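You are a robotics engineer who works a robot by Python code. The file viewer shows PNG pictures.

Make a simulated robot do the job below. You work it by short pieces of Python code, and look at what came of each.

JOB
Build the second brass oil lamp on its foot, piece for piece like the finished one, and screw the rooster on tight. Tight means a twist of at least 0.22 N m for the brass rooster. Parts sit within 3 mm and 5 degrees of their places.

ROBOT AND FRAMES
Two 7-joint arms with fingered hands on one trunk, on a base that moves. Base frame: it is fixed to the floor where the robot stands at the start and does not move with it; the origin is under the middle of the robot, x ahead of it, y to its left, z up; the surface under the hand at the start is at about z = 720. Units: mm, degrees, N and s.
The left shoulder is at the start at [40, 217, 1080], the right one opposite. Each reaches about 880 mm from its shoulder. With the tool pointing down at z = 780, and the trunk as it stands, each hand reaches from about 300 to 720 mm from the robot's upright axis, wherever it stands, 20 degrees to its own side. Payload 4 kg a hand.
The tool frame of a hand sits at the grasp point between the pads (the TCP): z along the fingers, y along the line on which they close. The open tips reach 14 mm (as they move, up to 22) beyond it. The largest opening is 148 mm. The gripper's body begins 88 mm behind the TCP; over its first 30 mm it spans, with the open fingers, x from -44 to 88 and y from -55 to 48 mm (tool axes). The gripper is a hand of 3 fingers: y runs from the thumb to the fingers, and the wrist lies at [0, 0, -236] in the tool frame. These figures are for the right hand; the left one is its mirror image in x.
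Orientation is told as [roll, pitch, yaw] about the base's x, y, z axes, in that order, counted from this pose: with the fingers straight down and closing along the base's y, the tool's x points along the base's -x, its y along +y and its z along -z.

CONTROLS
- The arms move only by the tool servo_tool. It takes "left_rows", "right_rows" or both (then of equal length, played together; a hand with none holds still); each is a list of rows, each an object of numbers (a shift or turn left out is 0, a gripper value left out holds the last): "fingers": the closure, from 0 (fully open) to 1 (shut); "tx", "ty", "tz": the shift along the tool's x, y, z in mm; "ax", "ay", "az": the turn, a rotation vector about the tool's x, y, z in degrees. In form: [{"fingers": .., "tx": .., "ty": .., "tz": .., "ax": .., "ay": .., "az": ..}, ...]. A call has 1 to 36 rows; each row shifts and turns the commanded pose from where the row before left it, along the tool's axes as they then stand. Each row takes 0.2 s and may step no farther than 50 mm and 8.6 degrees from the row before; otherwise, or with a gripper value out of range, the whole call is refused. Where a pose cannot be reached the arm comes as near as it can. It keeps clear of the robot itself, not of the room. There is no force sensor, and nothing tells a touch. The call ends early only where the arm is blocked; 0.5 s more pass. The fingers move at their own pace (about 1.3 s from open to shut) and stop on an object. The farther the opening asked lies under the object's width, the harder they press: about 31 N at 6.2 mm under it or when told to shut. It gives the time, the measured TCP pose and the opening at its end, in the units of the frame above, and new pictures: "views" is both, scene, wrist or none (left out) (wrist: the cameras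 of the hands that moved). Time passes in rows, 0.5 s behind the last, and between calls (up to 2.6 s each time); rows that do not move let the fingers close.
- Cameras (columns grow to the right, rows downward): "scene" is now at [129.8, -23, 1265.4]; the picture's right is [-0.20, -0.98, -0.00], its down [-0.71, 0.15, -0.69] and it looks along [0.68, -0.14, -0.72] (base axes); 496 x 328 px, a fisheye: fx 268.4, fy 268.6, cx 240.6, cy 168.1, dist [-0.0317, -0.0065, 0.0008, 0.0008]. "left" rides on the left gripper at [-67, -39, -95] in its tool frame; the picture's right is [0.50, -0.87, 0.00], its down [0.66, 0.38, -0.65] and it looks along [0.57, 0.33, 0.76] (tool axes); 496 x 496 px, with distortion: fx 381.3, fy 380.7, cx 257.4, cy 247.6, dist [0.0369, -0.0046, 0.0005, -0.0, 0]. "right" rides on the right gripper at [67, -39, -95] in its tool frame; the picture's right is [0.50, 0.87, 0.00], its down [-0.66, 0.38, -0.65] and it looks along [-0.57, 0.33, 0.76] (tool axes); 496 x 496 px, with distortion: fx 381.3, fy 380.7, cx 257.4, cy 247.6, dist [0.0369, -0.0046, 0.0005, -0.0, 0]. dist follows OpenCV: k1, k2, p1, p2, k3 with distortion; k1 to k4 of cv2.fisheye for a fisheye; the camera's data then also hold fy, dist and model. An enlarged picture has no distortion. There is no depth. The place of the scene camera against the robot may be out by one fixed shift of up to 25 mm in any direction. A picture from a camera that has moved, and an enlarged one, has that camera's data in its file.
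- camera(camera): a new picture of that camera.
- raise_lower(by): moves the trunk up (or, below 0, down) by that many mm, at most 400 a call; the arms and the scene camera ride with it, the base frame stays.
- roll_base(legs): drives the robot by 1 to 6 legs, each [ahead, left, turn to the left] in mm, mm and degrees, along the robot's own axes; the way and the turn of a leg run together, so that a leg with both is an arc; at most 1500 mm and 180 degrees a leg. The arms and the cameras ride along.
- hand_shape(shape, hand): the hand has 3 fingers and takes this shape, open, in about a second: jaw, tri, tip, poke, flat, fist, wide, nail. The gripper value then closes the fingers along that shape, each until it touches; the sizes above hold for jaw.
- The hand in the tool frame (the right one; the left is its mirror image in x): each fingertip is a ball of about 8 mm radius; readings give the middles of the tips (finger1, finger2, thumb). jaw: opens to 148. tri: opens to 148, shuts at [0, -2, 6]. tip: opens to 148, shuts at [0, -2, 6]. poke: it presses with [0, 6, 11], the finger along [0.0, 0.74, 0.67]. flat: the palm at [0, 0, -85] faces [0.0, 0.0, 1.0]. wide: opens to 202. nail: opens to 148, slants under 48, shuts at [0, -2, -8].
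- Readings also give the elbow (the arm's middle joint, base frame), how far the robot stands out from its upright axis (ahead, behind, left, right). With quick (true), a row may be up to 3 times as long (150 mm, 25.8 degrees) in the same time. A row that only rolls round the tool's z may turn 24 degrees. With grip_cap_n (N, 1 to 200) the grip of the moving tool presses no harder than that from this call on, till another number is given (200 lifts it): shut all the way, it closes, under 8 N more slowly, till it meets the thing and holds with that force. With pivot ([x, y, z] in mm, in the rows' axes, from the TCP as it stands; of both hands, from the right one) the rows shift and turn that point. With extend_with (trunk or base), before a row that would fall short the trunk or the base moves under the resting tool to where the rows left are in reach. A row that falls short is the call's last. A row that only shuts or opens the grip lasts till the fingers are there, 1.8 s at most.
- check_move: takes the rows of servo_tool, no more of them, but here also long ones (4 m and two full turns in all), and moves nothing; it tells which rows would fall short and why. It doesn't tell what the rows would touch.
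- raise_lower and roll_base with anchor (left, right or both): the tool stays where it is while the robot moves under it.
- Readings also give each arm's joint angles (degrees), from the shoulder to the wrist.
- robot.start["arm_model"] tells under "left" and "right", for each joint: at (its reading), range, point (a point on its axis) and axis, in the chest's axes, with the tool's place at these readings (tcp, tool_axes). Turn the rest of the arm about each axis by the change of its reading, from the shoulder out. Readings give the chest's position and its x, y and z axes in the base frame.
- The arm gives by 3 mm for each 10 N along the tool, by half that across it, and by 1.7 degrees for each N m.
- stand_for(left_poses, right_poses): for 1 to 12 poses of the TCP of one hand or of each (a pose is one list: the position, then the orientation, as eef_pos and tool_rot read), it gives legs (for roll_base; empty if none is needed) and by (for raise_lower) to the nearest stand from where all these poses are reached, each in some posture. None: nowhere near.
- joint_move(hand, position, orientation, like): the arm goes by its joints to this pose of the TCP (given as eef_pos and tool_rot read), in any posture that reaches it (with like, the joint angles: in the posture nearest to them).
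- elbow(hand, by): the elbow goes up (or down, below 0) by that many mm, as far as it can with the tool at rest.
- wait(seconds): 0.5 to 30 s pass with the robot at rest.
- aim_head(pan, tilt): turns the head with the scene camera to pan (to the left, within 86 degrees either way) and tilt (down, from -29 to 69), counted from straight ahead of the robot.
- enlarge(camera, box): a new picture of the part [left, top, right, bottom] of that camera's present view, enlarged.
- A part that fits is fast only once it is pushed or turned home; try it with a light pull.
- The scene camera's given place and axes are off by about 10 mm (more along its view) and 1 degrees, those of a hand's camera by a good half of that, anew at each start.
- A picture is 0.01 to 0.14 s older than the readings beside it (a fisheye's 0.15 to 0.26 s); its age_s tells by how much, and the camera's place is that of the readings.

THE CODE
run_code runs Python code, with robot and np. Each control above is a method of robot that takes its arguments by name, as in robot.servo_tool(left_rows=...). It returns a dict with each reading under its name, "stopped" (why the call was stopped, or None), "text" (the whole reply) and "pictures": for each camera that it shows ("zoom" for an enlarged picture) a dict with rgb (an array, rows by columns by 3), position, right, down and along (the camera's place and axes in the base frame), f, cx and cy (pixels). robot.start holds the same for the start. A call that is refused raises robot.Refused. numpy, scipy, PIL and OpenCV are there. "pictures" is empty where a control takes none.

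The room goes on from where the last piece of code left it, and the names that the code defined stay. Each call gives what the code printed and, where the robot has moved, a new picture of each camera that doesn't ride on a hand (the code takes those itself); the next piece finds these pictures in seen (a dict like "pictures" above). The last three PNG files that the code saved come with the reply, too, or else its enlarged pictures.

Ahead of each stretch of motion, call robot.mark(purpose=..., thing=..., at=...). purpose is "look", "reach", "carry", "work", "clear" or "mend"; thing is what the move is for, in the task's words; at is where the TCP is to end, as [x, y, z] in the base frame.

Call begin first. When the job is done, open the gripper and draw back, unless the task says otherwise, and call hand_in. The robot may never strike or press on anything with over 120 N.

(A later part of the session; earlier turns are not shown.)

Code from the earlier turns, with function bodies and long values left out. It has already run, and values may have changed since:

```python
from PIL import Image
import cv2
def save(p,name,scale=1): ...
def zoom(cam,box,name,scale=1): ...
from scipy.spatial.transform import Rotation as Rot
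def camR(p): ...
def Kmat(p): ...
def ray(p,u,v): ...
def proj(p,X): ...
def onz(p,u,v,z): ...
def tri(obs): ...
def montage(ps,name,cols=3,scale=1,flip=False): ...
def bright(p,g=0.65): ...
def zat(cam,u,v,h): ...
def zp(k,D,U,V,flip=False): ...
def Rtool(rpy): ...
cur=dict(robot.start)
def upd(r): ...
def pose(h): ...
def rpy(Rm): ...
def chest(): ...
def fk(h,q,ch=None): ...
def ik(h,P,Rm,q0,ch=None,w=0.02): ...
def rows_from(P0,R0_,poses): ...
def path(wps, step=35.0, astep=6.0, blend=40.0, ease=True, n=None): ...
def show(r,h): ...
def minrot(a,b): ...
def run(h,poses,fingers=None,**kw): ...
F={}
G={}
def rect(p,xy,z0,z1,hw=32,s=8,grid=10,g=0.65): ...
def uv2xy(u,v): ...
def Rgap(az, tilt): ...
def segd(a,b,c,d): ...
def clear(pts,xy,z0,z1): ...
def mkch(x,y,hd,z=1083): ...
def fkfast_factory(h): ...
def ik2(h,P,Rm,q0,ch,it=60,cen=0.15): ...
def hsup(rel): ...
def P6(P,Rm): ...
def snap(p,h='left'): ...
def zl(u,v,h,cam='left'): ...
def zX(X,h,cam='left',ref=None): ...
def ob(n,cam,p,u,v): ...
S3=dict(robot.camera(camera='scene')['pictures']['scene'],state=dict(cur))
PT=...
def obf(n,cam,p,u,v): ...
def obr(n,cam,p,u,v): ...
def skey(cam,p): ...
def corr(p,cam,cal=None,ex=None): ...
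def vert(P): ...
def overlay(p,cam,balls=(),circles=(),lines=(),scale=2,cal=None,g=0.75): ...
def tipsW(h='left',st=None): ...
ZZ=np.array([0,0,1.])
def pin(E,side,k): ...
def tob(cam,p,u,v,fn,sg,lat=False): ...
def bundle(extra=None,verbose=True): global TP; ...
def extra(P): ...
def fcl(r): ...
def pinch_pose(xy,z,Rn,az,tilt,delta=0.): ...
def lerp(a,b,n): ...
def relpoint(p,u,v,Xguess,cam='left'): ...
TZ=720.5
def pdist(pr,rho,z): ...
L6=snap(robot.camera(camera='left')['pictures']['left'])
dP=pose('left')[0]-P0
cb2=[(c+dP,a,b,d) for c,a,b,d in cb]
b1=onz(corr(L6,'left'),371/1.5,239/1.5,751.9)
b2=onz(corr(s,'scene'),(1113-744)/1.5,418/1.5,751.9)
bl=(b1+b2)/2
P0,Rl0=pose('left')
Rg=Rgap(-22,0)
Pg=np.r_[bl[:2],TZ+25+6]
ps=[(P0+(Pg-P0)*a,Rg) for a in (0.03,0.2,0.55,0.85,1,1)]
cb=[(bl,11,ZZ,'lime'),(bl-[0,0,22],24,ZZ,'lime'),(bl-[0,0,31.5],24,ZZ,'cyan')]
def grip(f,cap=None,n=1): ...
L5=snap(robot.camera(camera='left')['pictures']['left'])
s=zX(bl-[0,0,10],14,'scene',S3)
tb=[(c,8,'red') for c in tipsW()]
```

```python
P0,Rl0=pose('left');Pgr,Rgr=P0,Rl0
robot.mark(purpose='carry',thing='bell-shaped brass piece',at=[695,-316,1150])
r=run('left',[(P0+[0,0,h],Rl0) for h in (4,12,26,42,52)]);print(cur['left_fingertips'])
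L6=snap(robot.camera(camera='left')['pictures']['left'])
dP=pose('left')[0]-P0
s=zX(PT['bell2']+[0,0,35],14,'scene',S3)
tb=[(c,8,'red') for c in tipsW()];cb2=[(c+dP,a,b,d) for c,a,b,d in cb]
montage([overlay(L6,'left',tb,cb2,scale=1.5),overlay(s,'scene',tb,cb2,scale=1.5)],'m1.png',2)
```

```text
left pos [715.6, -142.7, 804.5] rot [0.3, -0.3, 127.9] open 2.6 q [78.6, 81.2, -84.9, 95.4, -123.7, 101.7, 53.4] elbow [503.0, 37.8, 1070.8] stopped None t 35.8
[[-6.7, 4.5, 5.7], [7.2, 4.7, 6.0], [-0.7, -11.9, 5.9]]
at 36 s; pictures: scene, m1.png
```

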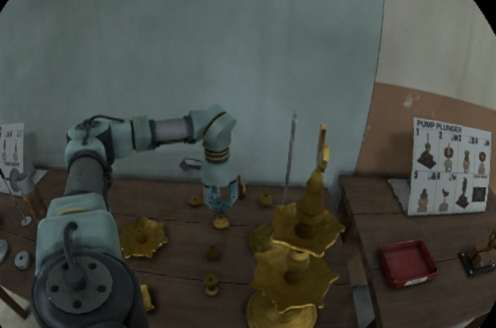

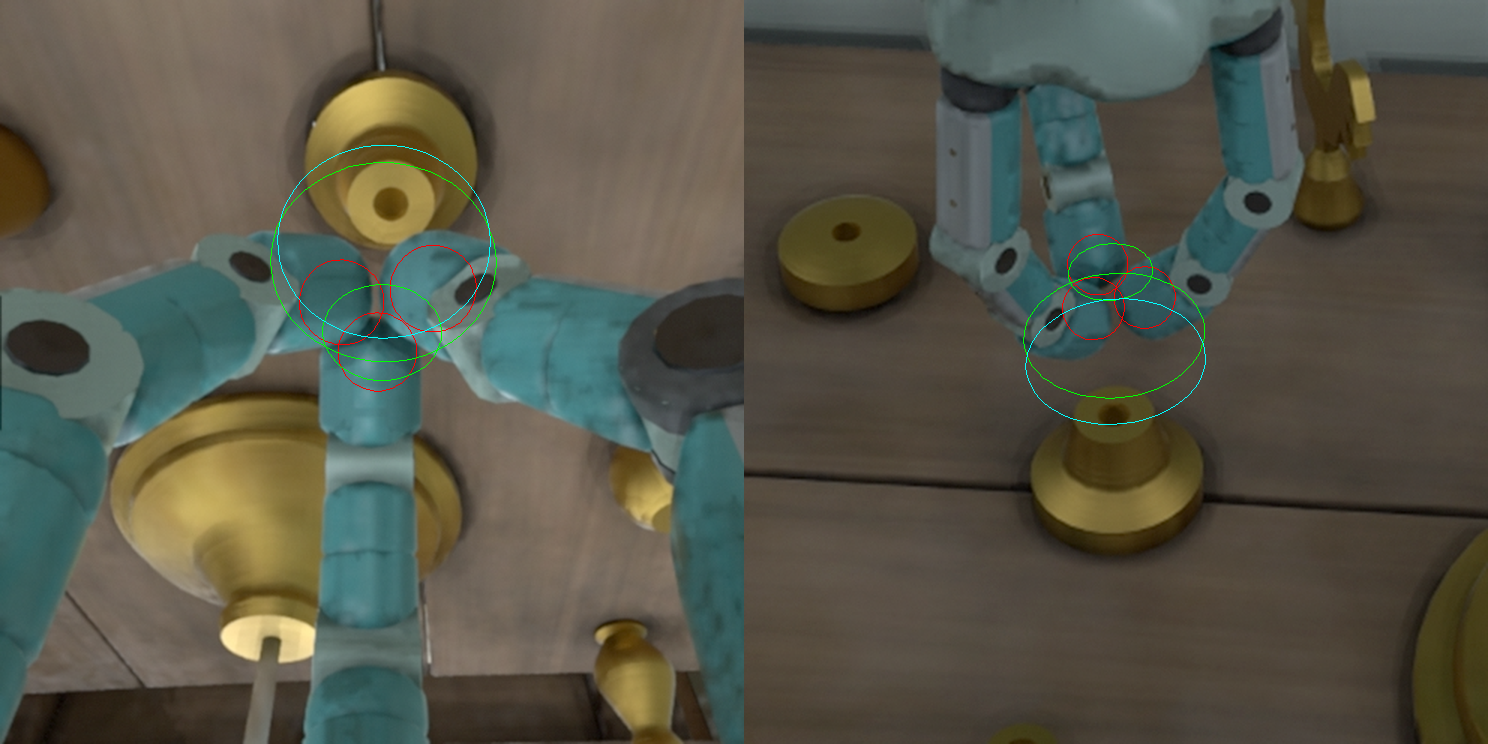

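```python
b1=onz(corr(L6,'left'),390/1.5,204/1.5,751.9);b2=onz(corr(s,'scene'),(1114-744)/1.5,414/1.5,751.9);print(b1,b2)
bl=(b1+b2)/2;PT['bell2']=bl
P0,Rl0=pose('left');Rg=Rgap(-22,0);Pg=np.r_[bl[:2],TZ+22.5+6]
robot.mark(purpose='mend',thing='bell-shaped brass piece',at=list(Pg))
ps=[(P0+(Pg-P0)*a,Rg) for a in (0.03,0.2,0.55,0.85,1,1,1)]
r=run('left',ps,fingers=[fcl(x) for x in (18,27,27,27,27,27)]+[1.0],grip_cap_n=200);print(cur['left_fingertips'],Pg)
cb=[(bl,11,ZZ,'lime'),(bl-[0,0,22],24,ZZ,'lime'),(bl-[0,0,31.5],24,ZZ,'cyan')]
def look2(X,h=100):
    Lp=snap(robot.camera(camera='left')['pictures']['left']);a=zX(X,h,'left',Lp);b=zX(X,14,'scene',S3);return a,b
a0,s0=look2(bl-[0,0,10]);t0=[(c,8,'red') for c in tipsW()]
P0,Rl0=pose('left')
r=run('left',[(P0+[0,0,1],Rl0),(P0+[0,0,2.5],Rl0)]);print(cur['left_fingertips'])
a1,s1=look2(bl-[0,0,10]);t1=[(c,8,'red') for c in tipsW()]
montage([overlay(a0,'left',t0,cb,scale=1.5),overlay(s0,'scene',t0,cb,scale=1.5),overlay(a1,'left',t1,cb,scale=1.5),overlay(s1,'scene',t1,cb,scale=1.5)],'m1.png',2)
```

```text
[ 717.1 -139.7  751.9] [ 717.2 -140.1  751.9]
left pos [715.3, -139.4, 747.7] rot [-0.1, -0.4, 128.4] open 24.8 q [75.4, 79.8, -91.7, 92.9, -119.7, 88.6, 59.0] elbow [512.7, 33.6, 1060.9] stopped None t 38.5
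[[-14.9, 8.0, 6.5], [20.4, 11.9, 5.0], [-0.1, -20.4, 6.2]] [ 717.1 -139.9  749. ]
left pos [716.2, -136.9, 749.4] rot [-0.1, -0.4, 128.4] open 24.1 q [75.6, 79.9, -91.6, 92.9, -119.7, 88.8, 58.7] elbow [507.8, 37.6, 1057.7] stopped None t 39.5
[[-15.2, 7.6, 5.0], [19.3, 11.0, 4.6], [0.0, -19.0, 5.9]]
at 39 s; pictures: scene, m1.png
```

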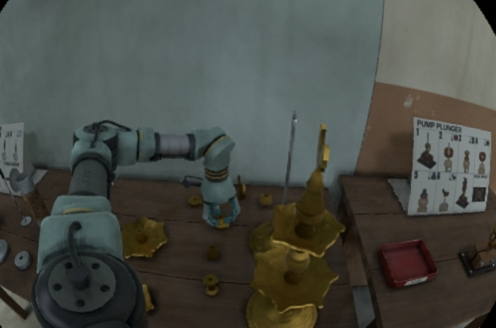

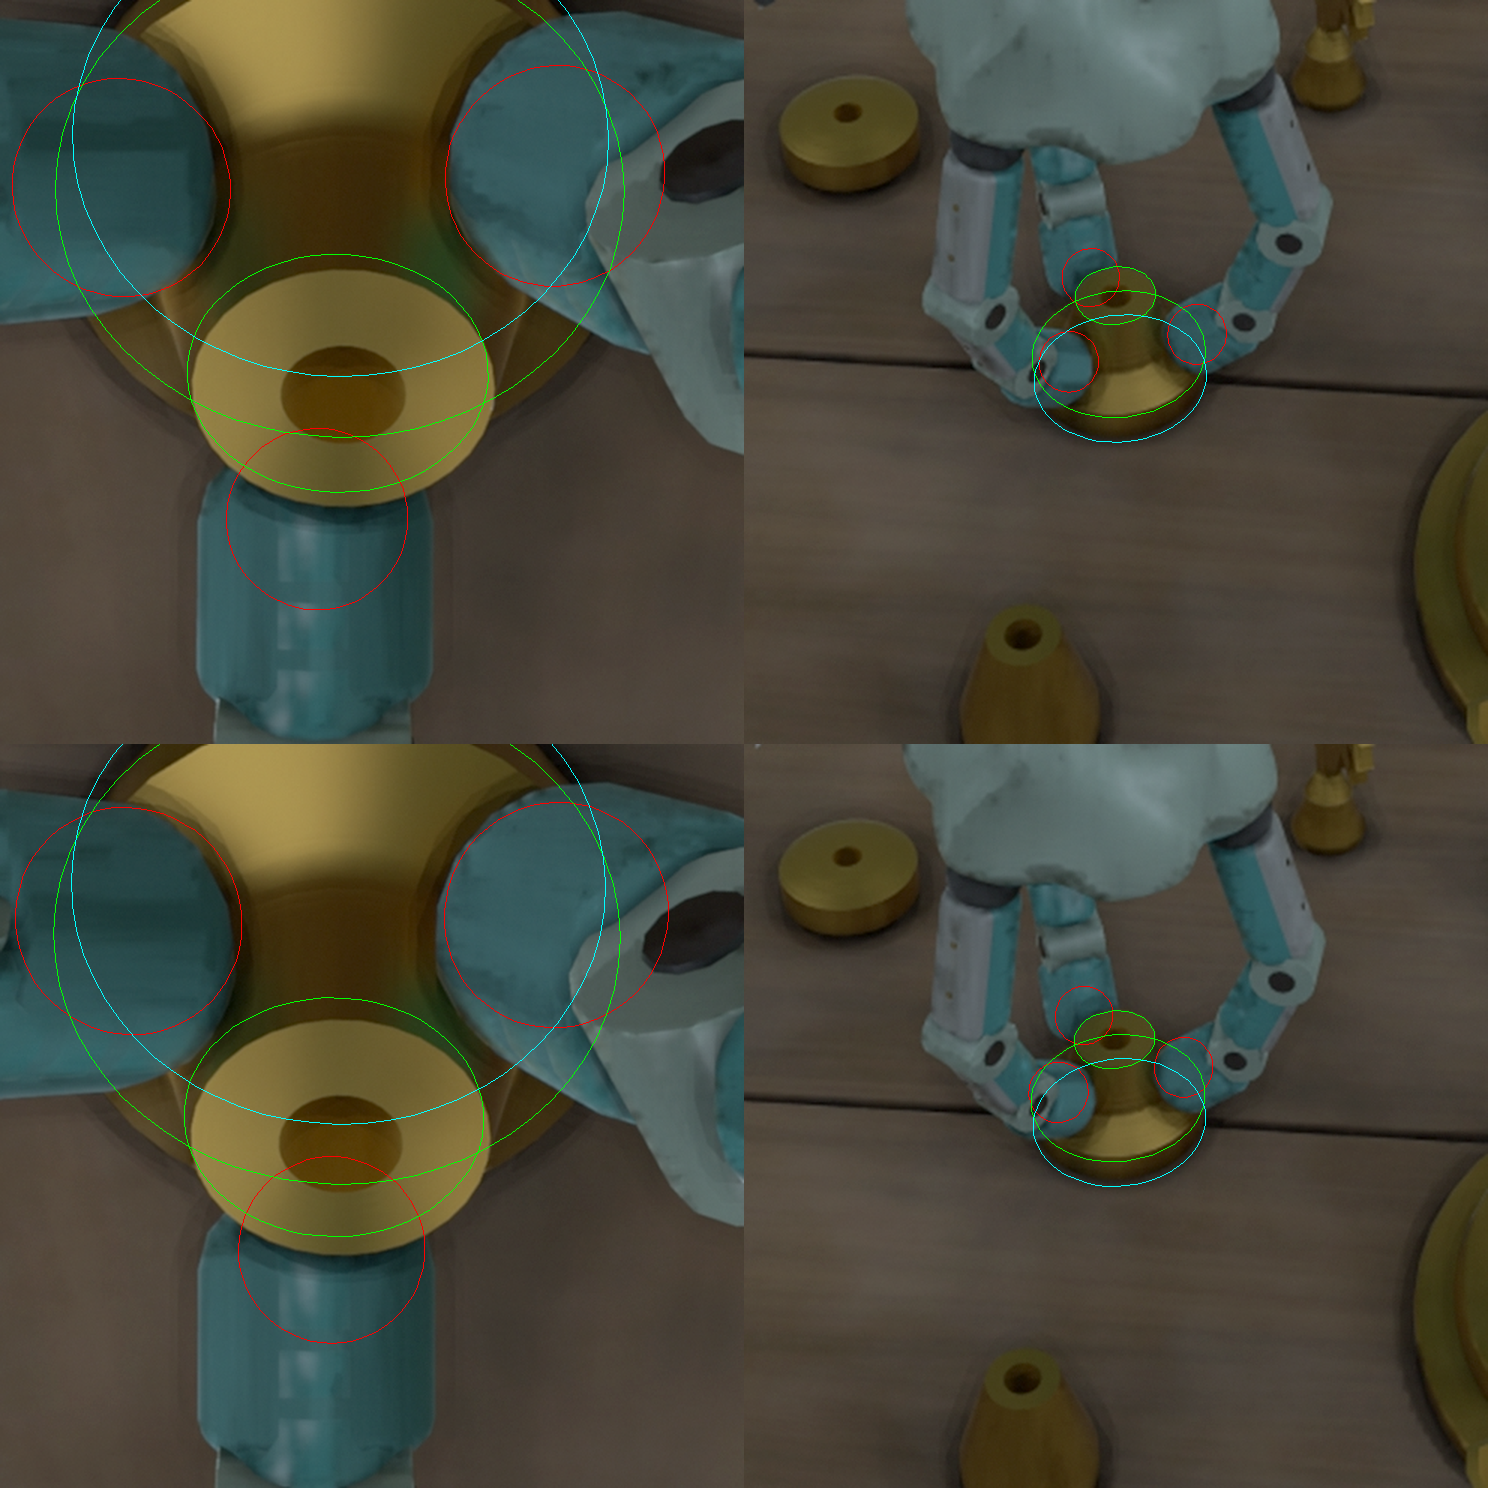

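```python
P0,Rl0=pose('left')
r=run('left',[(P0+[0,0,1.5],Rl0),(P0+[0,0,3],Rl0)]);print(cur['left_fingertips'])
a2,s2=look2(bl-[0,0,10]);t2=[(c,8,'red') for c in tipsW()]
def crop(p,box,k): return np.array(Image.fromarray(bright(p)).crop(box).resize(((box[2]-box[0])*k,(box[3]-box[1])*k),Image.LANCZOS))
montage([crop(x,(170,150,330,310),3) for x in (s0,s1,s2)]+[bright(x) for x in (a0,a1,a2)],'m1.png',3)
print([(x['cx'],x['cy'],x['position']) for x in (s0,s1,s2)])
```

```text
left pos [718.1, -139.0, 751.4] rot [-0.2, -0.4, 128.4] open 24.6 q [76.0, 79.9, -91.4, 92.9, -119.9, 89.5, 58.4] elbow [507.7, 34.4, 1057.5] stopped None t 40.5
[[-13.1, 8.2, 4.3], [18.0, 10.3, 4.9], [-0.3, -17.7, 5.2]]
[(386.9, -146.2, array([ 224.6, -350.1, 1293.4])), (386.9, -146.2, array([ 225.2, -350.1, 1293.3])), (386.9, -146.2, array([ 225.4, -350. , 1293.3]))]
at 40 s; pictures: scene, m1.png
```

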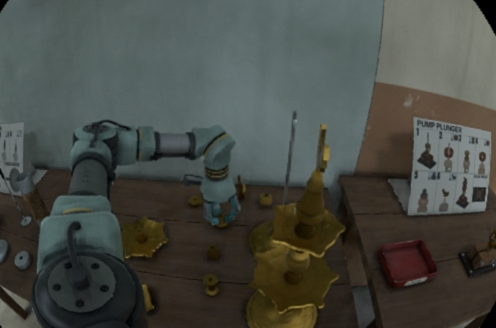

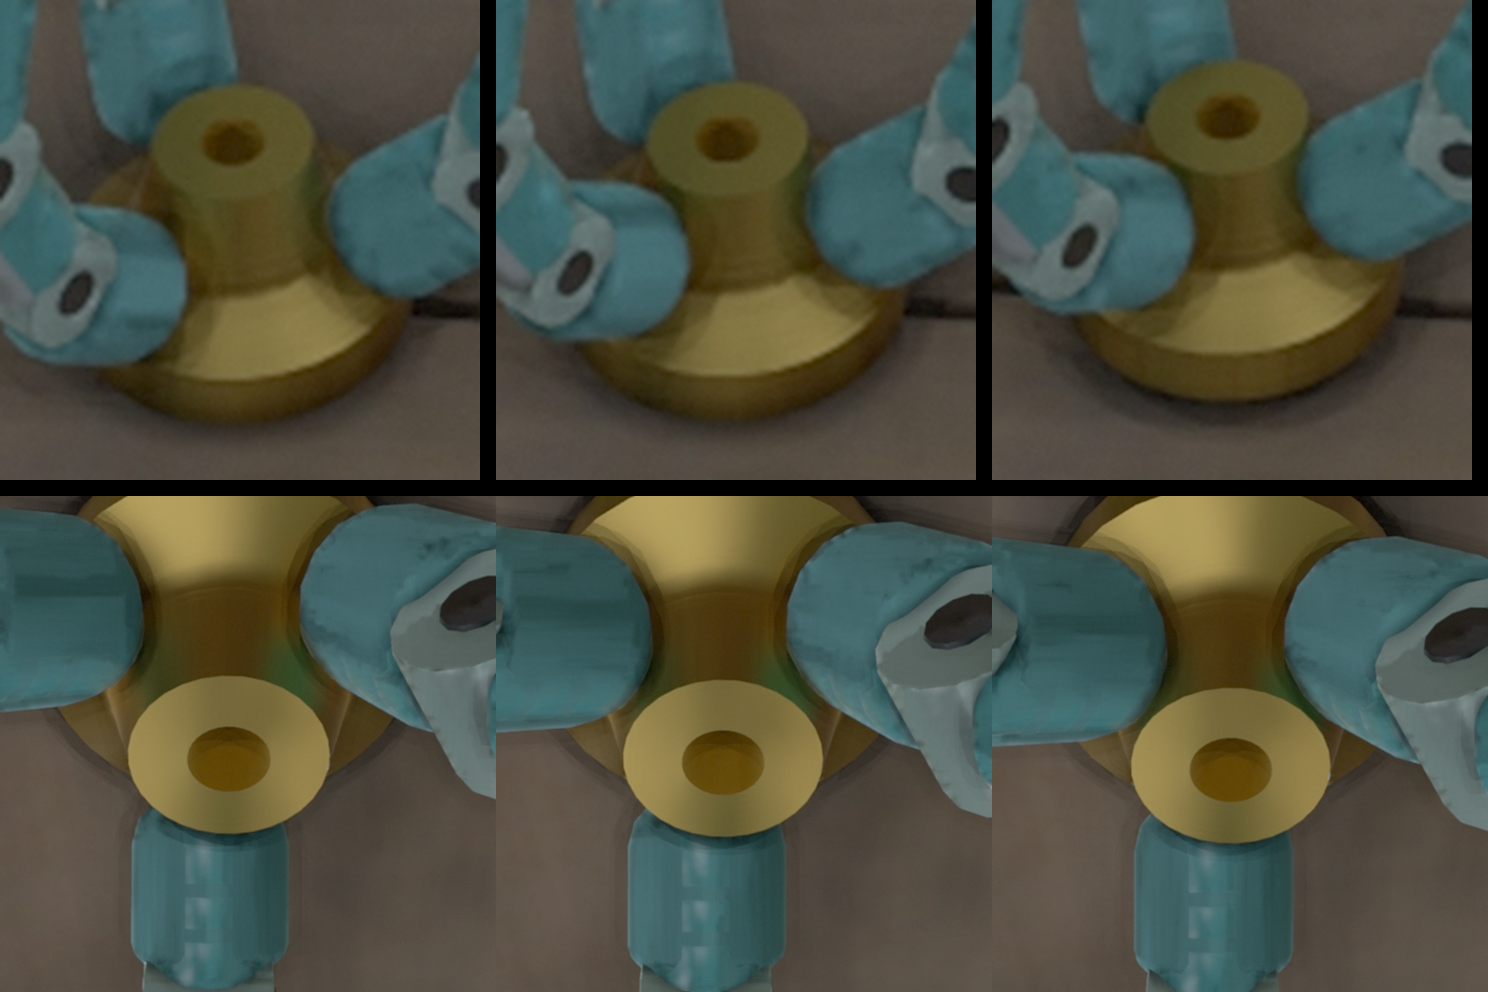

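```python
robot.mark(purpose='carry',thing='bell-shaped brass piece',at=[695,-316,1150])
P0,Rl0=pose('left')
r=run('left',[(P0+[0,0,h],Rl0) for h in (2,6,11,16,20)]);print(cur['left_fingertips'])
BOX=[147,120,347,320]
def zbox(box,cam='left'):
    p=robot.enlarge(camera=cam,box=box)['pictures']['zoom'];return snap(p,cam) if cam!='scene' else dict(p,state=dict(cur))
def toRaw(p,u,v,ref): 
    o,d=ray(p,u,v);return (camR(p).T@d)
a3,s3=look2(bl-[0,0,10]+[0,0,24])
def camdir(p,u,v): return np.array([(u-p['cx'])/p['f'],(v-p['cy'])/p['f']])*381
print(a2['cx'],a2['cy'],a2['f'],a3['cx'],a3['cy'],a3['f'])
montage([bright(a2),bright(a3),bright(s3)],'m1.png',3)
```

```text
left pos [717.1, -138.2, 773.2] rot [-0.2, -0.4, 128.4] open 25.0 q [78.2, 80.8, -90.4, 94.0, -121.1, 93.7, 56.7] elbow [501.4, 38.2, 1068.1] stopped None t 42.1
[[-12.4, 6.8, 3.7], [16.5, 10.7, 3.5], [0.2, -16.8, 4.3]]
248.9 301.3 946.7 248.9 281.6 946.7
at 42 s; pictures: scene, m1.png
```

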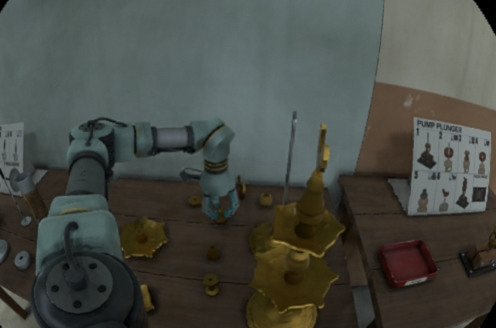

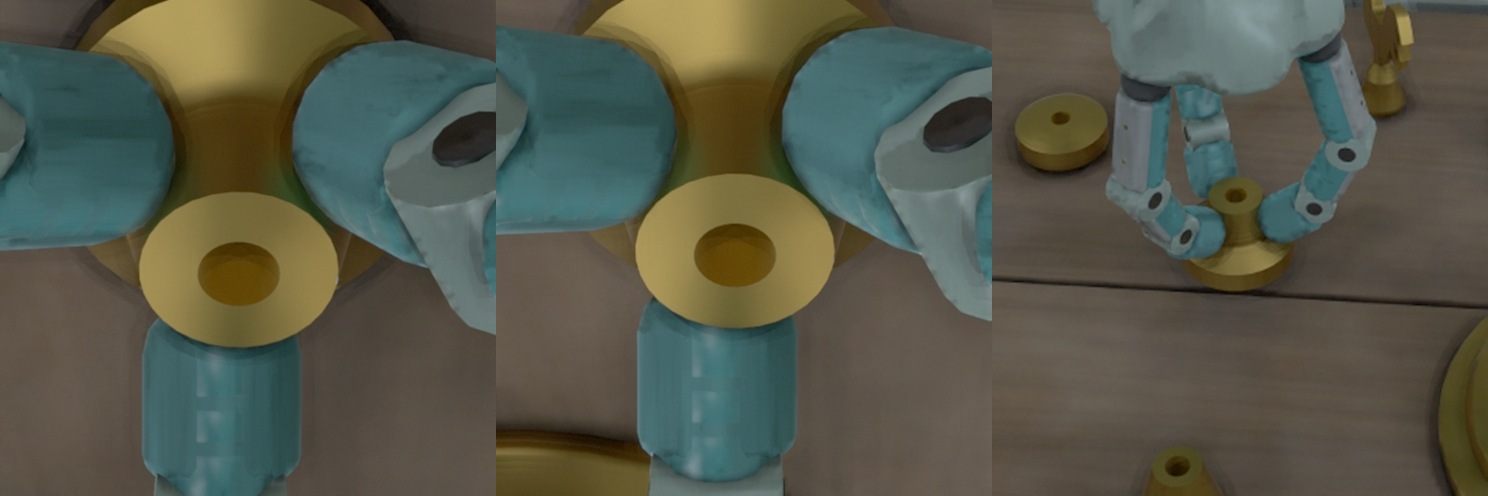

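```python
r=upd(robot.wait(seconds=2.0));show(r,'left');print(cur['left_fingertips'])
a4,s4=look2(bl-[0,0,10]+[0,0,24]);print(a4['cx'],a4['cy'],a4['f'])
montage([bright(a3),bright(a4),bright(s4)],'m1.png',3)
```

```text
left pos [717.0, -138.4, 773.1] rot [-0.2, -0.4, 128.4] open 25.4 q [78.2, 80.8, -90.4, 94.0, -121.1, 93.7, 56.7] elbow [508.7, 37.1, 1064.2] stopped None t 44.1
[[-12.4, 6.8, 3.7], [17.3, 11.5, 3.9], [0.2, -15.1, 4.0]]
246.4 281.6 946.7
at 44 s; pictures: scene, m1.png
```

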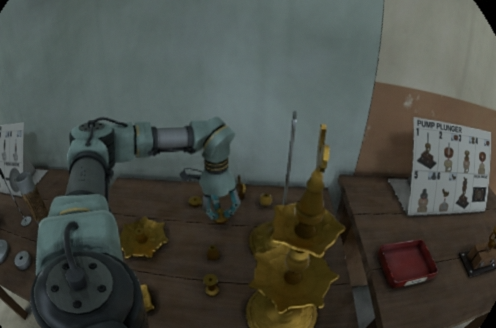

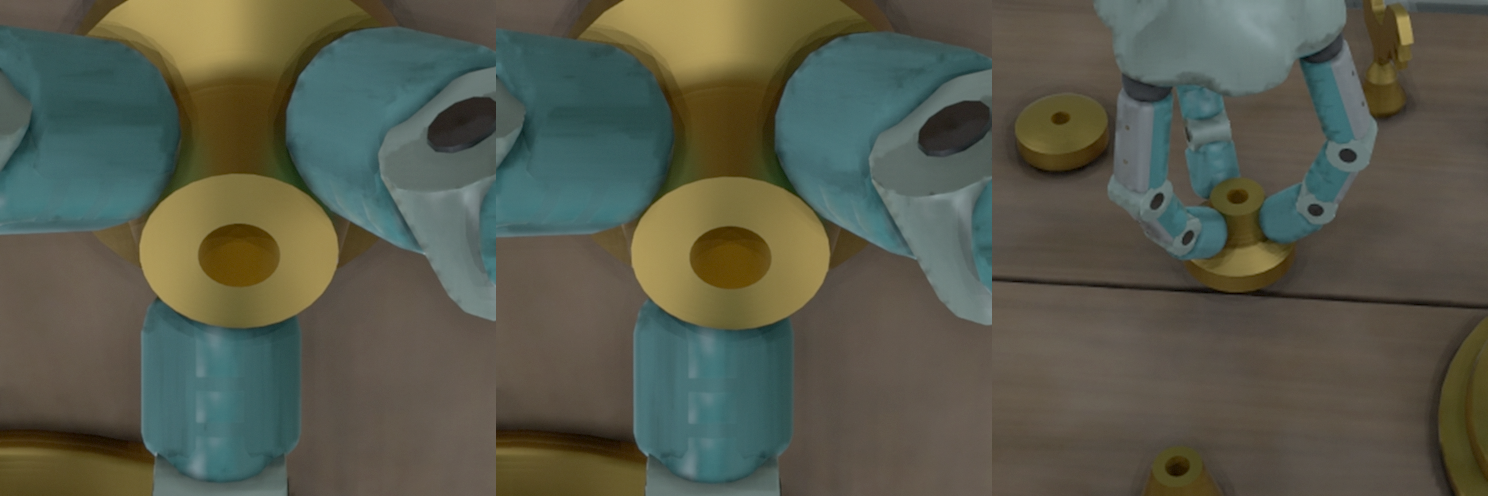

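```python
def toolpt(X,p=None):
    P,Rm=(p['P'],p['R']) if p else pose('left');return Rm.T@(np.array(X)-P)
X,e=tri([(corr(a4,'left'),730-496,257),(corr(s4,'scene'),1238-992,196.5)]);print(X,e,toolpt(X))
FIN=tri([(corr(F['c'],'right'),495-(1214-992),495-425),(corr(G['b'],'scene'),757-496,163)])[0][:2];print('FIN',FIN)
ROD=PT['tip'][:2].copy();TIPZ=PT['tip'][2]
hb=toolpt(X);AZ=-38
def sim(ps,q=None,every=3):
    q=np.array(cur['left_joint angles']) if q is None else q
    for i,(P,Rm) in enumerate(ps):
        q,e,pts,mg=ik2('left',P,Rm,q,chest(),it=10,cen=0.03)
        if i%every==0 or i==len(ps)-1: print(i,P.round(0),q.round(0),'e%.0f'%e,'elb',pts[3].round(0),'rod %.0f fin %.0f'%(clear(pts,ROD,720,TIPZ),min(clear(pts,FIN,720,1190),segd(pts[5],P,np.r_[FIN,720],np.r_[FIN,1190]))))
    return q
P0,Rl0=pose('left');Rr=Rgap(AZ,0)
Pt=np.r_[ROD,TIPZ+16+31.5]-Rr@hb;print(Pt)
Rm1=Rgap(-30,0)
ps=path([(P0,Rl0),(np.array([713,-165,980.]),Rm1),(np.array([706,-215,1172.]),Rr),(Pt+[0,0,20],Rr),(Pt,Rr)],step=36,blend=35)
print(len(ps));print(robot.check_move(left_rows=rows_from(P0,Rl0,ps))['text'])
print([(round(float(np.linalg.norm(P[:2]-ROD))),round(float(P[2]))) for P,_ in ps])
q=sim(ps)
ps2=path([(Pt,Rr),(Pt-[0,0,90],Rr),(Pt-[0,0,100],Rgap(AZ,35)),(np.r_[ROD,810],Rgap(AZ,35))],step=30,blend=0)
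q=sim(ps2,q)
print(robot.check_move(left_rows=rows_from(P0,Rl0,ps[3::4]+[ps[-1]]+ps2))['text'])
```

```text
[ 718.6 -140.4  775. ] [0.1, 0.1] [ 2.5 -0.  -1.9]
FIN [ 488.7 -371.8]
[ 693.9 -313.8 1147.9]
17
every row is in reach
left fingertips at the last pose, as now bent (base frame): [[681.0, -303.0, 1144.0], [688.0, -331.0, 1145.0], [707.0, -306.0, 1144.0]]
[(178, 785), (174, 809), (170, 844), (165, 879), (161, 913), (156, 948), (151, 982), (143, 1016), (134, 1050), (125, 1084), (116, 1117), (106, 1149), (86, 1167), (54, 1170), (22, 1166), (3, 1160), (3, 1148)]
0 [ 717. -140.  785.] [  80.   80.  -90.   94. -122.   97.   55.] e0 elb [ 507.   37. 1067.] rod 176 fin 286
3 [ 715. -152.  879.] [  93.   80.  -87.   96. -129.  117.   43.] e0 elb [ 510.   35. 1088.] rod 165 fin 285
6 [ 713. -167.  982.] [ 111.   75.  -91.   92. -138.  140.   27.] e0 elb [ 523.   16. 1125.] rod 190 fin 280
9 [ 709. -192. 1084.] [ 132.   66. -106.   83. -140.  153.   12.] e0 elb [ 529.  -18. 1196.] rod 249 fin 271
12 [ 704. -231. 1167.] [ 144.   52. -119.   70. -132.  155.    4.] e0 elb [ 518.  -68. 1273.] rod 297 fin 256
15 [ 694. -313. 1160.] [ 137.   46. -112.   71. -124.  148.   19.] e0 elb [ 536. -116. 1276.] rod 266 fin 213
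16 [ 694. -314. 1148.] [ 136.   47. -111.   73. -123.  146.   22.] e0 elb [ 539. -112. 1269.] rod 257 fin 213
0 [ 694. -314. 1138.] [ 135.   48. -111.   75. -122.  144.   25.] e0 elb [ 541. -107. 1263.] rod 250 fin 213
3 [ 694. -314. 1058.] [ 125.   55. -105.   87. -119.  132.   39.] e0 elb [ 557.  -84. 1213.] rod 184 fin 213
6 [ 694. -314. 1053.] [ 122.   65.  -95.  105. -120.  117.   55.] e0 elb [ 542.  -28. 1176.] rod 190 fin 189
9 [ 694. -314. 1047.] [ 117.   76.  -89.  120. -124.  100.   69.] e0 elb [ 518.   20. 1137.] rod 194 fin 173
12 [ 694. -315.  959.] [ 105.   79.  -93.  126. -129.   86.   79.] e0 elb [ 510.   33. 1107.] rod 145 fin 172
15 [ 695. -316.  870.] [  93.   80.  -97.  127. -138.   72.   89.] e0 elb [ 510.   35. 1083.] rod 136 fin 171
18 [ 695. -316.  810.] [  83.   79.  -99.  125. -146.   64.   97.] e0 elb [ 515.   29. 1066.] rod 135 fin 171
every row is in reach
left fingertips at the last pose, as now bent (base frame): [[687.0, -311.0, 800.0], [690.0, -337.0, 813.0], [709.0, -311.0, 813.0]]
at 44 s; pictures: scene
```

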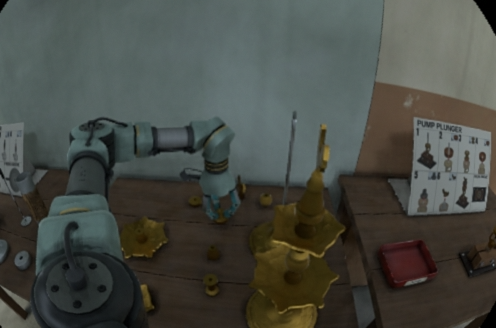

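```python
robot.mark(purpose='carry',thing='bell-shaped brass piece',at=list(Pt))
ps=path([(P0,Rl0),(np.array([713,-165,980.]),Rm1),(np.array([706,-215,1170.]),Rr),(Pt+[0,0,18],Rr),(Pt,Rr)],step=30,blend=35)
r=run('left',ps);print(cur['left_fingertips'],Pt,rpy(Rr))
def rodview():
    Lp=snap(robot.camera(camera='left')['pictures']['left']);Sp=dict(robot.camera(camera='scene')['pictures']['scene'],state=dict(cur))
    s=zX(np.r_[ROD,TIPZ+18],14,'scene',Sp);return Lp,s
Lp,s=rodview()
def rodlines(): return [(np.r_[ROD,z0],np.r_[ROD,z1],'yellow') for z0,z1 in [(782,TIPZ)]]
P,Rm=pose('left');top=P+Rm@hb;n=Rm[:,2]
cbb=[(top,11,n,'lime'),(top+22*n,24,n,'lime'),(top+31.5*n,24,n,'cyan'),(np.r_[ROD,TIPZ],3,ZZ,'red')]
montage([overlay(Lp,'left',[],cbb,rodlines(),scale=1.5),overlay(s,'scene',[],cbb,rodlines(),scale=1.5)],'m1.png',2)
```

```text
left pos [691.6, -312.5, 1151.6] rot [0.0, 0.3, 111.9] open 24.7 q [135.6, 48.3, -108.9, 75.5, -124.7, 147.4, 22.3] elbow [538.5, -105.1, 1266.6] stopped None t 48.4
[[-12.4, 6.8, 3.7], [16.5, 9.7, 4.0], [-0.1, -17.0, 3.8]] [ 693.9 -313.8 1147.9] [  0.   0. 112.]
at 48 s; pictures: scene, m1.png
```

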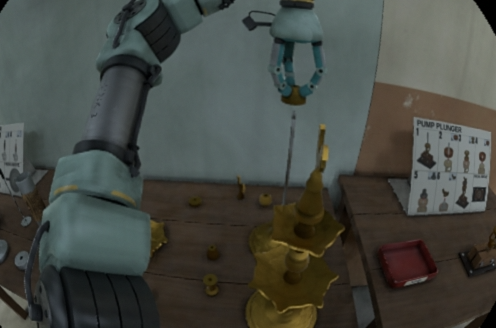

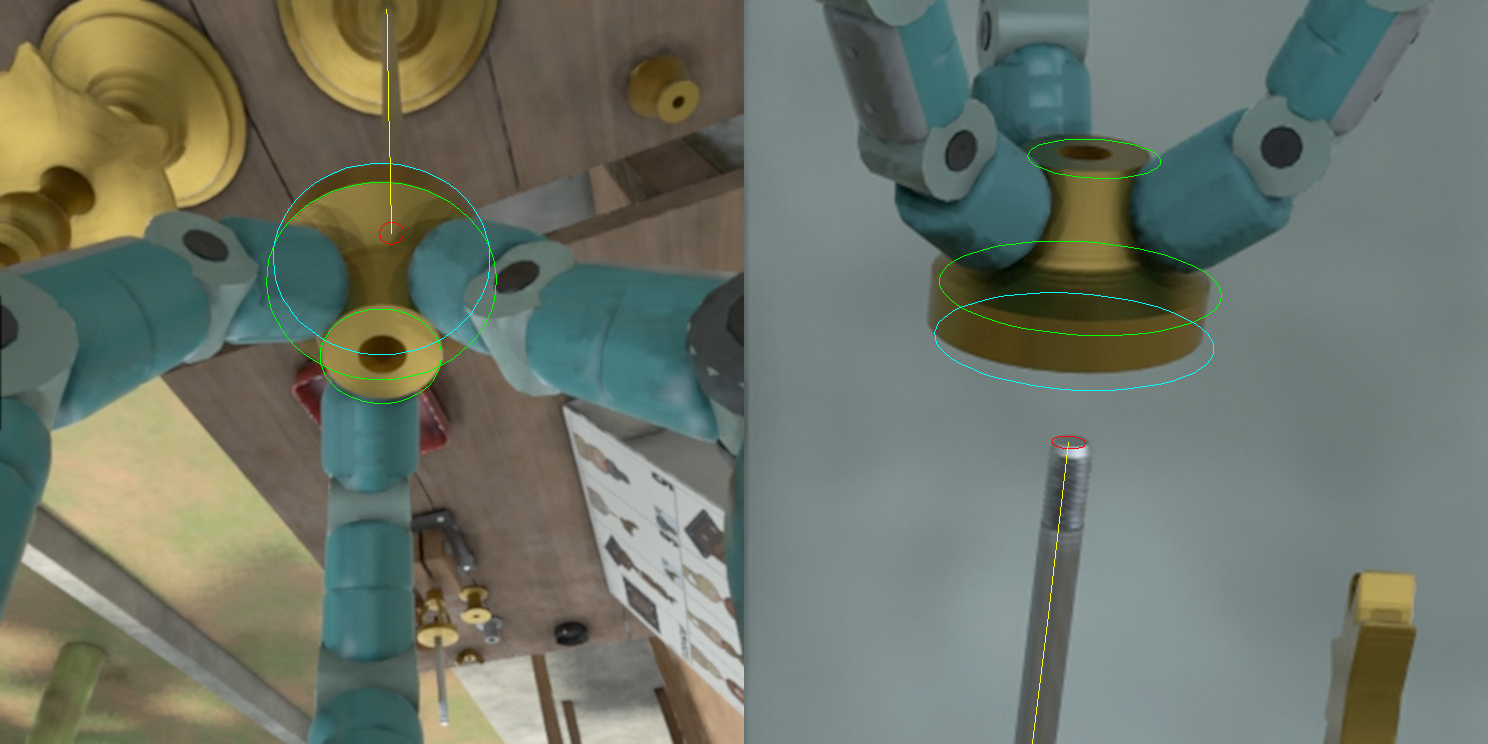

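```python
def rect2(p,cam,xy,z0,z1,hw=30,s=10,grid=5,g=0.7,raw=False):
    q=corr(p,cam);c=np.array([xy[0],xy[1],0.]);d=c-q['position'];d[2]=0;d/=np.linalg.norm(d);lat=np.array([d[1],-d[0],0])
    im=rect(q,xy,z0,z1,hw,s,0 if raw else grid,g)
    return im,lat
def zrod():
    Lp=snap(robot.camera(camera='left')['pictures']['left']);Sp=dict(robot.camera(camera='scene')['pictures']['scene'],state=dict(cur))
    return Lp,Sp
l1=zX(top+[0,0,-22],115,'left',Lp);l2=zX(np.r_[ROD,1000],60,'left',Lp)
i1,latL=rect2(l1,'left',ROD,1040,1175,hw=30,s=7);i2,_=rect2(l2,'left',ROD,940,1075,hw=30,s=7);i3,latS=rect2(s,'scene',ROD,1070,1165,hw=32,s=10)
print(latL,latS)
W=Image.new('RGB',(420+420+640,950));W.paste(Image.fromarray(i1),(0,0));W.paste(Image.fromarray(i2),(420,0));W.paste(Image.fromarray(i3),(840,0));W.save('m1.png')
```

```text
[-1.   0.1  0. ] [ 0.1 -1.   0. ]
at 48 s; pictures: m1.png
```

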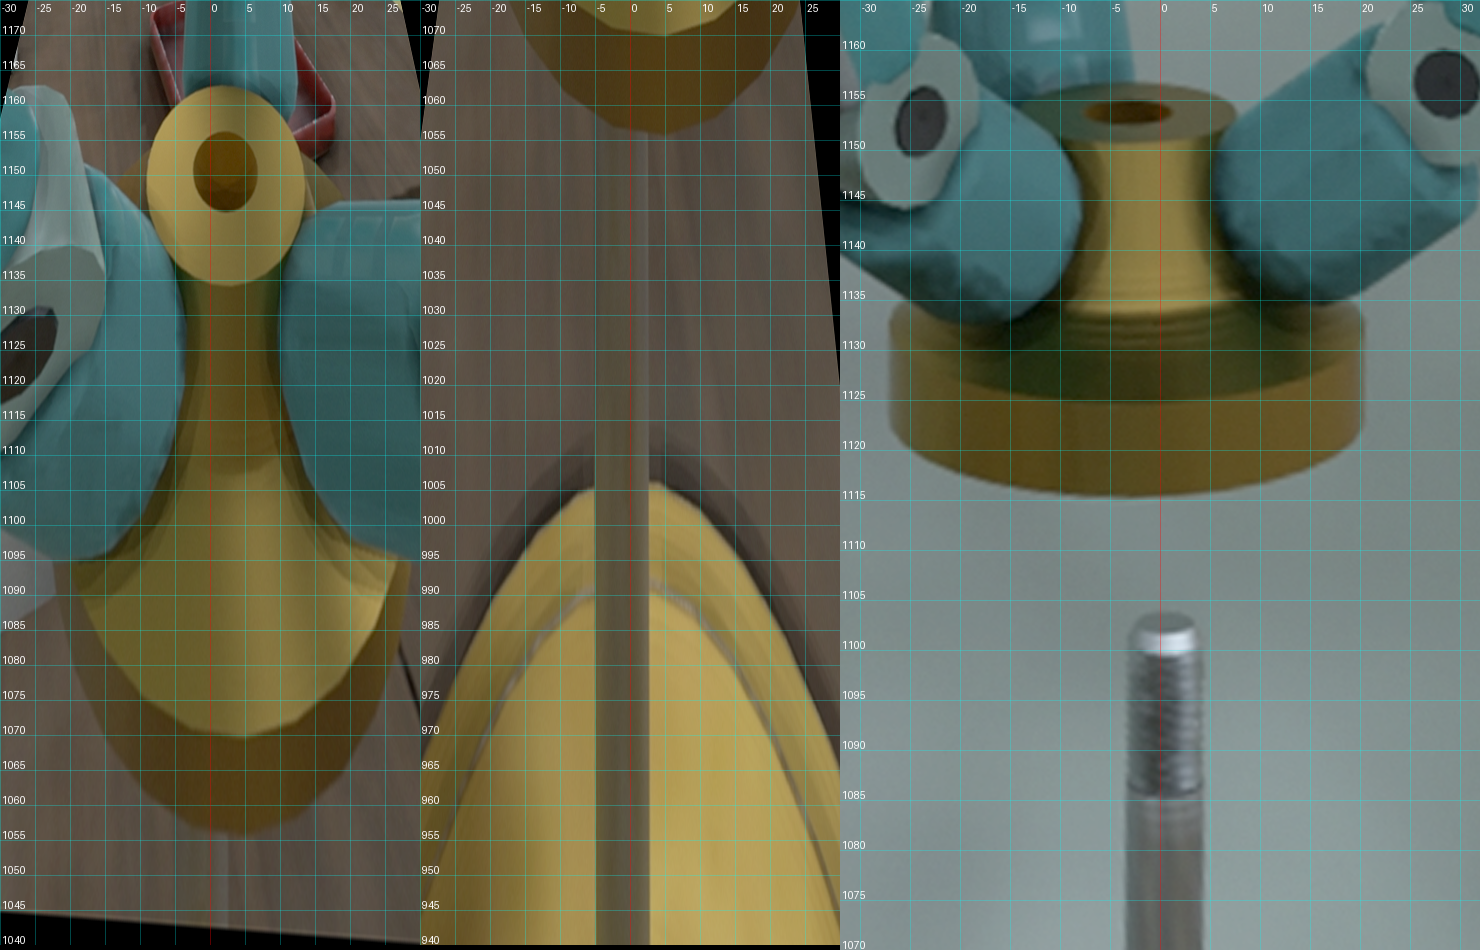

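```python
def solve_d(latL,oL,latS,oS): return np.linalg.solve(np.array([latL[:2],latS[:2]]),[-oL,-oS])
d=solve_d(latL,3.8,latS,-3.75);print(d)
def rel(deltas,Rn=None,**kw):
    P0,Rl0=pose('left');return run('left',[(P0+np.array(x,float),Rl0 if Rn is None else Rn) for x in deltas],**kw)
r=rel([np.r_[d*0.6,-5],np.r_[d,-11],np.r_[d,-15]])
def edges(im,s,hw,z1,z,x0,x1,dz=2,mode='grad'):
    a=im[int((z1-z-dz)*s):int((z1-z+dz)*s)].astype(float).mean(0);xs=(np.arange(a.shape[0])+.5)/s-hw
    a=cv2.GaussianBlur(a[None],(0,0),1.5)[0];g=np.linalg.norm(np.gradient(a,axis=0),axis=1);m=(xs>=x0)&(xs<=x1);i=np.flatnonzero(m)[np.argmax(g[m])]
    return round(float(xs[i]),2)
def measure(zb,ztop,hwL=30,hwS=32,hL=115,hS=14,zlow=(940,1075),name='m1.png'):
    Lp,Sp=zrod();zm=(zb+ztop)/2
    s=zX(np.r_[ROD,(zb-45+ztop+5)/2],hS,'scene',Sp);l1=zX(np.r_[ROD,zm-8],hL,'left',Lp);l2=zX(np.r_[ROD,(zlow[0]+zlow[1])/2],60,'left',Lp)
    z1=int(ztop+25);sc=7 if hwL<=32 else 210./hwL
    i1,latL=rect2(l1,'left',ROD,z1-950/sc,z1,hw=hwL,s=sc);i2,_=rect2(l2,'left',ROD,zlow[0],zlow[1],hw=20,s=7)
    z2=int(ztop+10);ss=320./hwS;i3,latS=rect2(s,'scene',ROD,z2-950/ss,z2,hw=hwS,s=ss)
    W=Image.new('RGB',(420+280+640,950));W.paste(Image.fromarray(i1),(0,0));W.paste(Image.fromarray(i2),(420,0));W.paste(Image.fromarray(i3),(700,0));W.save(name)
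    r2,_=rect2(l2,'left',ROD,zlow[0],zlow[1],hw=20,s=10,raw=True);r3,_=rect2(s,'scene',ROD,z2-950/ss,z2,hw=hwS,s=10,raw=True)
    for z in np.linspace(zlow[0]+10,zlow[1]-25,4):
        a,b=edges(r2,10,20,zlow[1],z,-8,-1.5),edges(r2,10,20,zlow[1],z,0.5,8);print('L rod z%.0f'%z,a,b,'mid %.2f'%((a+b)/2))
    zz=min(zb-22,1078)
    for z in (zz,zz-8):
        if z-3>z2-950/ss:
            a,b=edges(r3,10,hwS,z2,z,-8,-1.5),edges(r3,10,hwS,z2,z,1.5,8);print('S rod z%.0f'%z,a,b,'mid %.2f'%((a+b)/2))
    global M;M=dict(latL=latL,latS=latS,s=s,l1=l1,l2=l2,r3=r3,z2=z2,hwS=hwS,Lp=Lp)
def sedge(z,R,w=4):
    a,b=edges(M['r3'],10,M['hwS'],M['z2'],z,-R-w,-R+w,1),edges(M['r3'],10,M['hwS'],M['z2'],z,R-w,R+w,1);print('S piece z%.0f'%z,a,b,'mid %.2f'%((a+b)/2))
measure(1107,1139);sedge(1112,24)
```

```text
[ 3.5 -3.4]
left pos [695.7, -315.8, 1134.4] rot [0.1, 0.3, 111.8] open 24.7 q [133.1, 49.4, -107.0, 77.1, -124.5, 145.4, 24.7] elbow [542.8, -102.8, 1252.8] stopped None t 49.4
L rod z950 -4.45 3.15 mid -0.65
L rod z983 -4.55 3.05 mid -0.75
L rod z1017 -4.65 1.45 mid -1.60
L rod z1050 -7.35 3.05 mid -2.15
S rod z1078 -3.05 4.75 mid 0.85
S rod z1070 -3.05 4.65 mid 0.80
S piece z1112 -22.95 24.25 mid 0.65
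at 49 s; pictures: scene, m1.png
```

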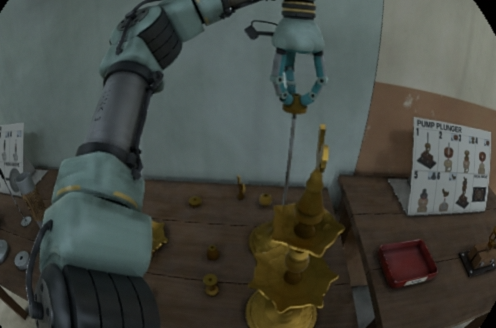

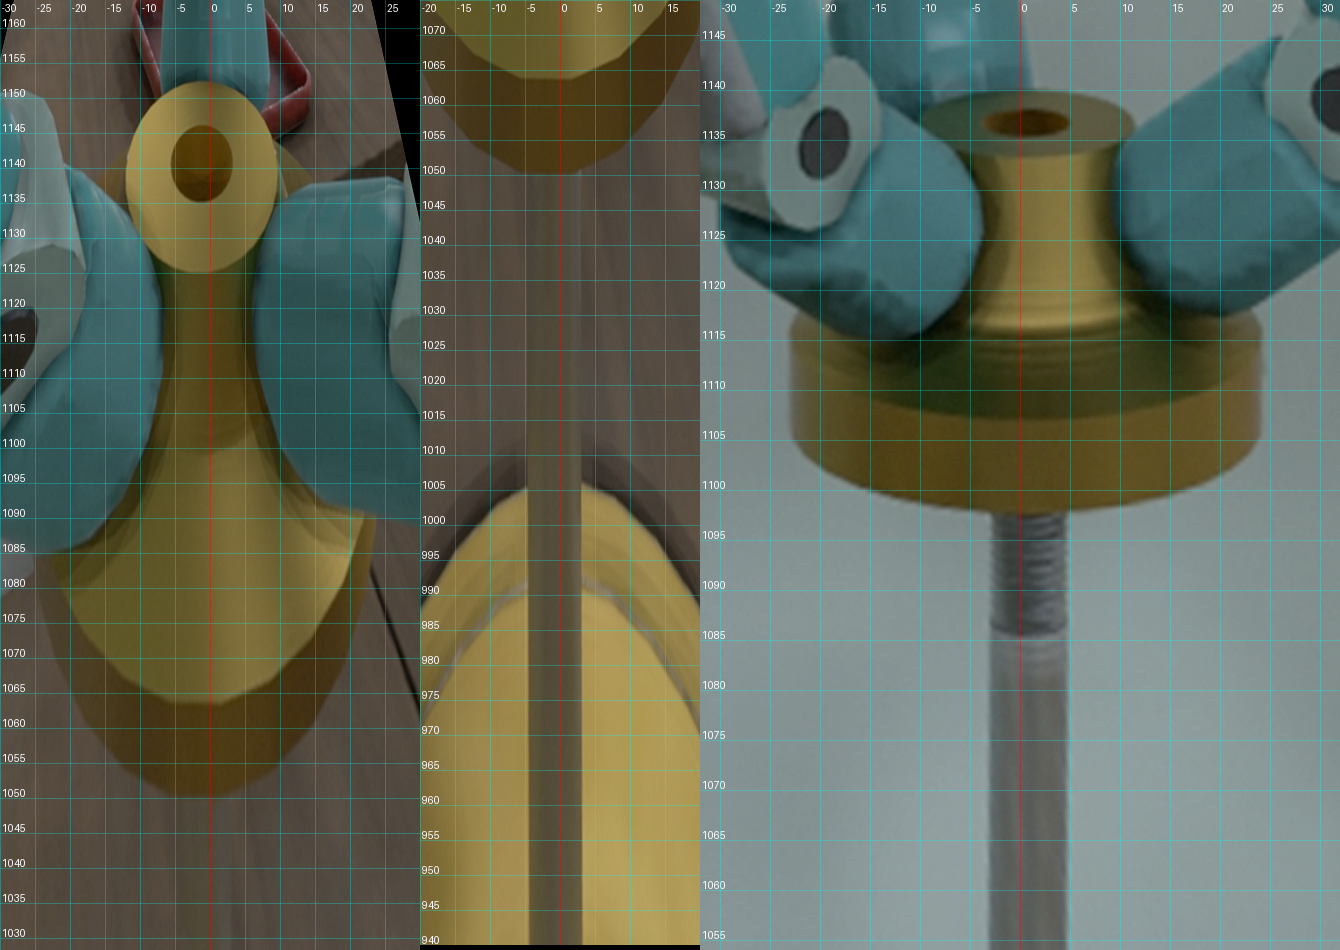

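```python
r=rel([[0,0,-2],[0,0,-4.5],[0,0,-7],[0,0,-10]]);print(cur['left_fingertips'])
measure(1096,1128);sedge(1101,24)
```

```text
left pos [695.5, -314.6, 1123.0] rot [0.1, 0.3, 111.8] open 24.7 q [131.5, 50.5, -105.8, 78.9, -124.4, 144.1, 26.7] elbow [550.8, -99.8, 1246.8] stopped None t 50.8
[[-12.4, 6.8, 3.7], [16.5, 9.7, 4.0], [-0.1, -17.0, 3.8]]
L rod z950 -5.85 2.05 mid -1.90
L rod z983 -5.95 1.95 mid -2.00
L rod z1017 -6.05 1.85 mid -2.10
L rod z1050 -1.55 7.25 mid 2.85
S rod z1074 -2.95 4.75 mid 0.90
S rod z1066 -2.95 4.75 mid 0.90
S piece z1101 -23.05 24.05 mid 0.50
at 51 s; pictures: scene, m1.png
```

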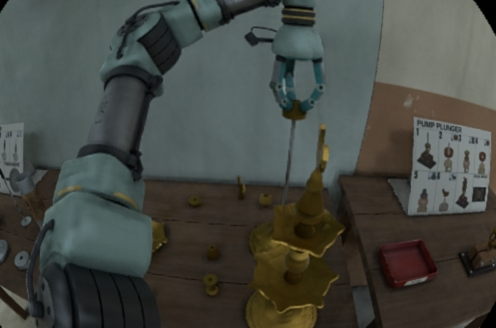

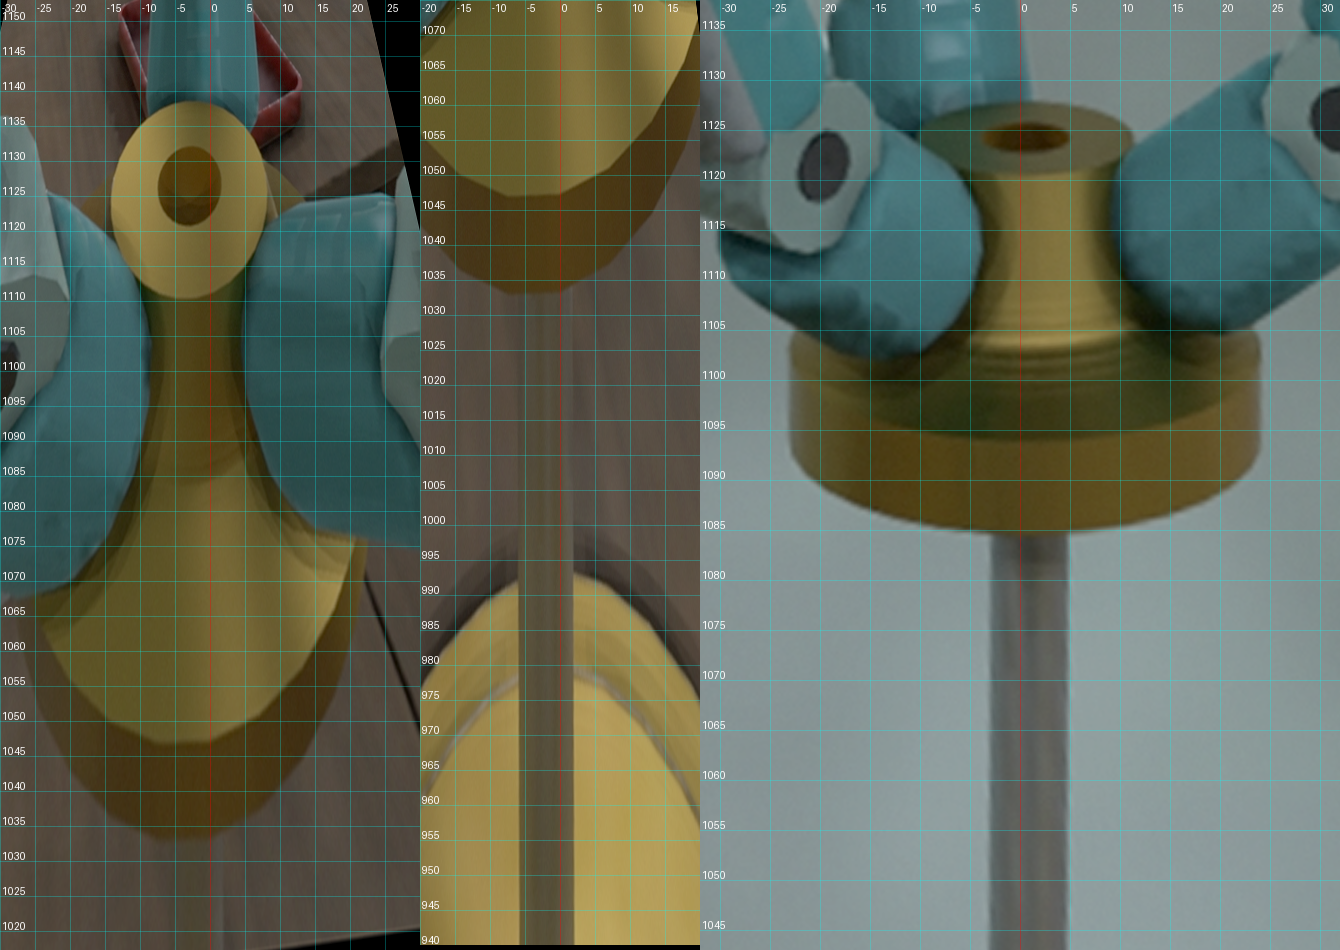

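```python
def lean_path(az,th0,th1,dz0,dz1,n0,n1,Cz=None,shift=(0,0,0)):
    # straight descent dz0, then lean th0->th1 about the rod at finger level while sinking dz1
    P0,Rl0=pose('left');C=np.r_[ROD,tipsW().mean(0)[2] if Cz is None else Cz];C[:2]=AX if AX is not None else ROD
    ax=np.array([np.sin(np.radians(az)),-np.cos(np.radians(az)),0]);ps=[]
    for s in np.linspace(0,1,n0+1)[1:]: ps.append((P0-[0,0,dz0*s],Rl0))
    for s in np.linspace(0,1,n1+1)[1:]:
        Q=Rot.from_rotvec(ax*np.radians((th1-th0)*s)).as_matrix()
        ps.append((C+Q@(P0-C)-[0,0,dz0+dz1*s]+np.array(shift)*s,Q@Rl0))
    return ps
P0,Rl0=pose('left');AX=(P0+Rl0@hb)[:2];print(AX,ROD)
ps=lean_path(AZ,0,31,45,35,5,10)
robot.mark(purpose='carry',thing='bell-shaped brass piece',at=[695,-316,812])
r=run('left',ps,grip_cap_n=14);print(cur['left_fingertips'],ps[-1][0])
Lp,Sp=zrod();s=zX(np.r_[ROD,1080],28,'scene',Sp);s2=zX(np.r_[ROD,1035],14,'scene',Sp)
montage([overlay(Lp,'left',scale=1),overlay(s,'scene',[],[],rodlines(),scale=1),overlay(s2,'scene',scale=1)],'m1.png',3)
```

```text
[ 696.5 -316.9] [ 694.9 -316.1]
left pos [691.3, -312.7, 1047.8] rot [-17.1, 27.2, 107.5] open 18.6 q [110.2, 74.4, -81.0, 118.2, -125.3, 106.2, 65.2] elbow [531.5, 9.5, 1133.4] stopped None t 54.2
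[[-2.4, 0.8, -0.3], [8.4, 6.4, 0.9], [0.0, -9.0, 1.8]] [ 694.2 -313.6 1041.3]
at 54 s; pictures: scene, m1.png
```

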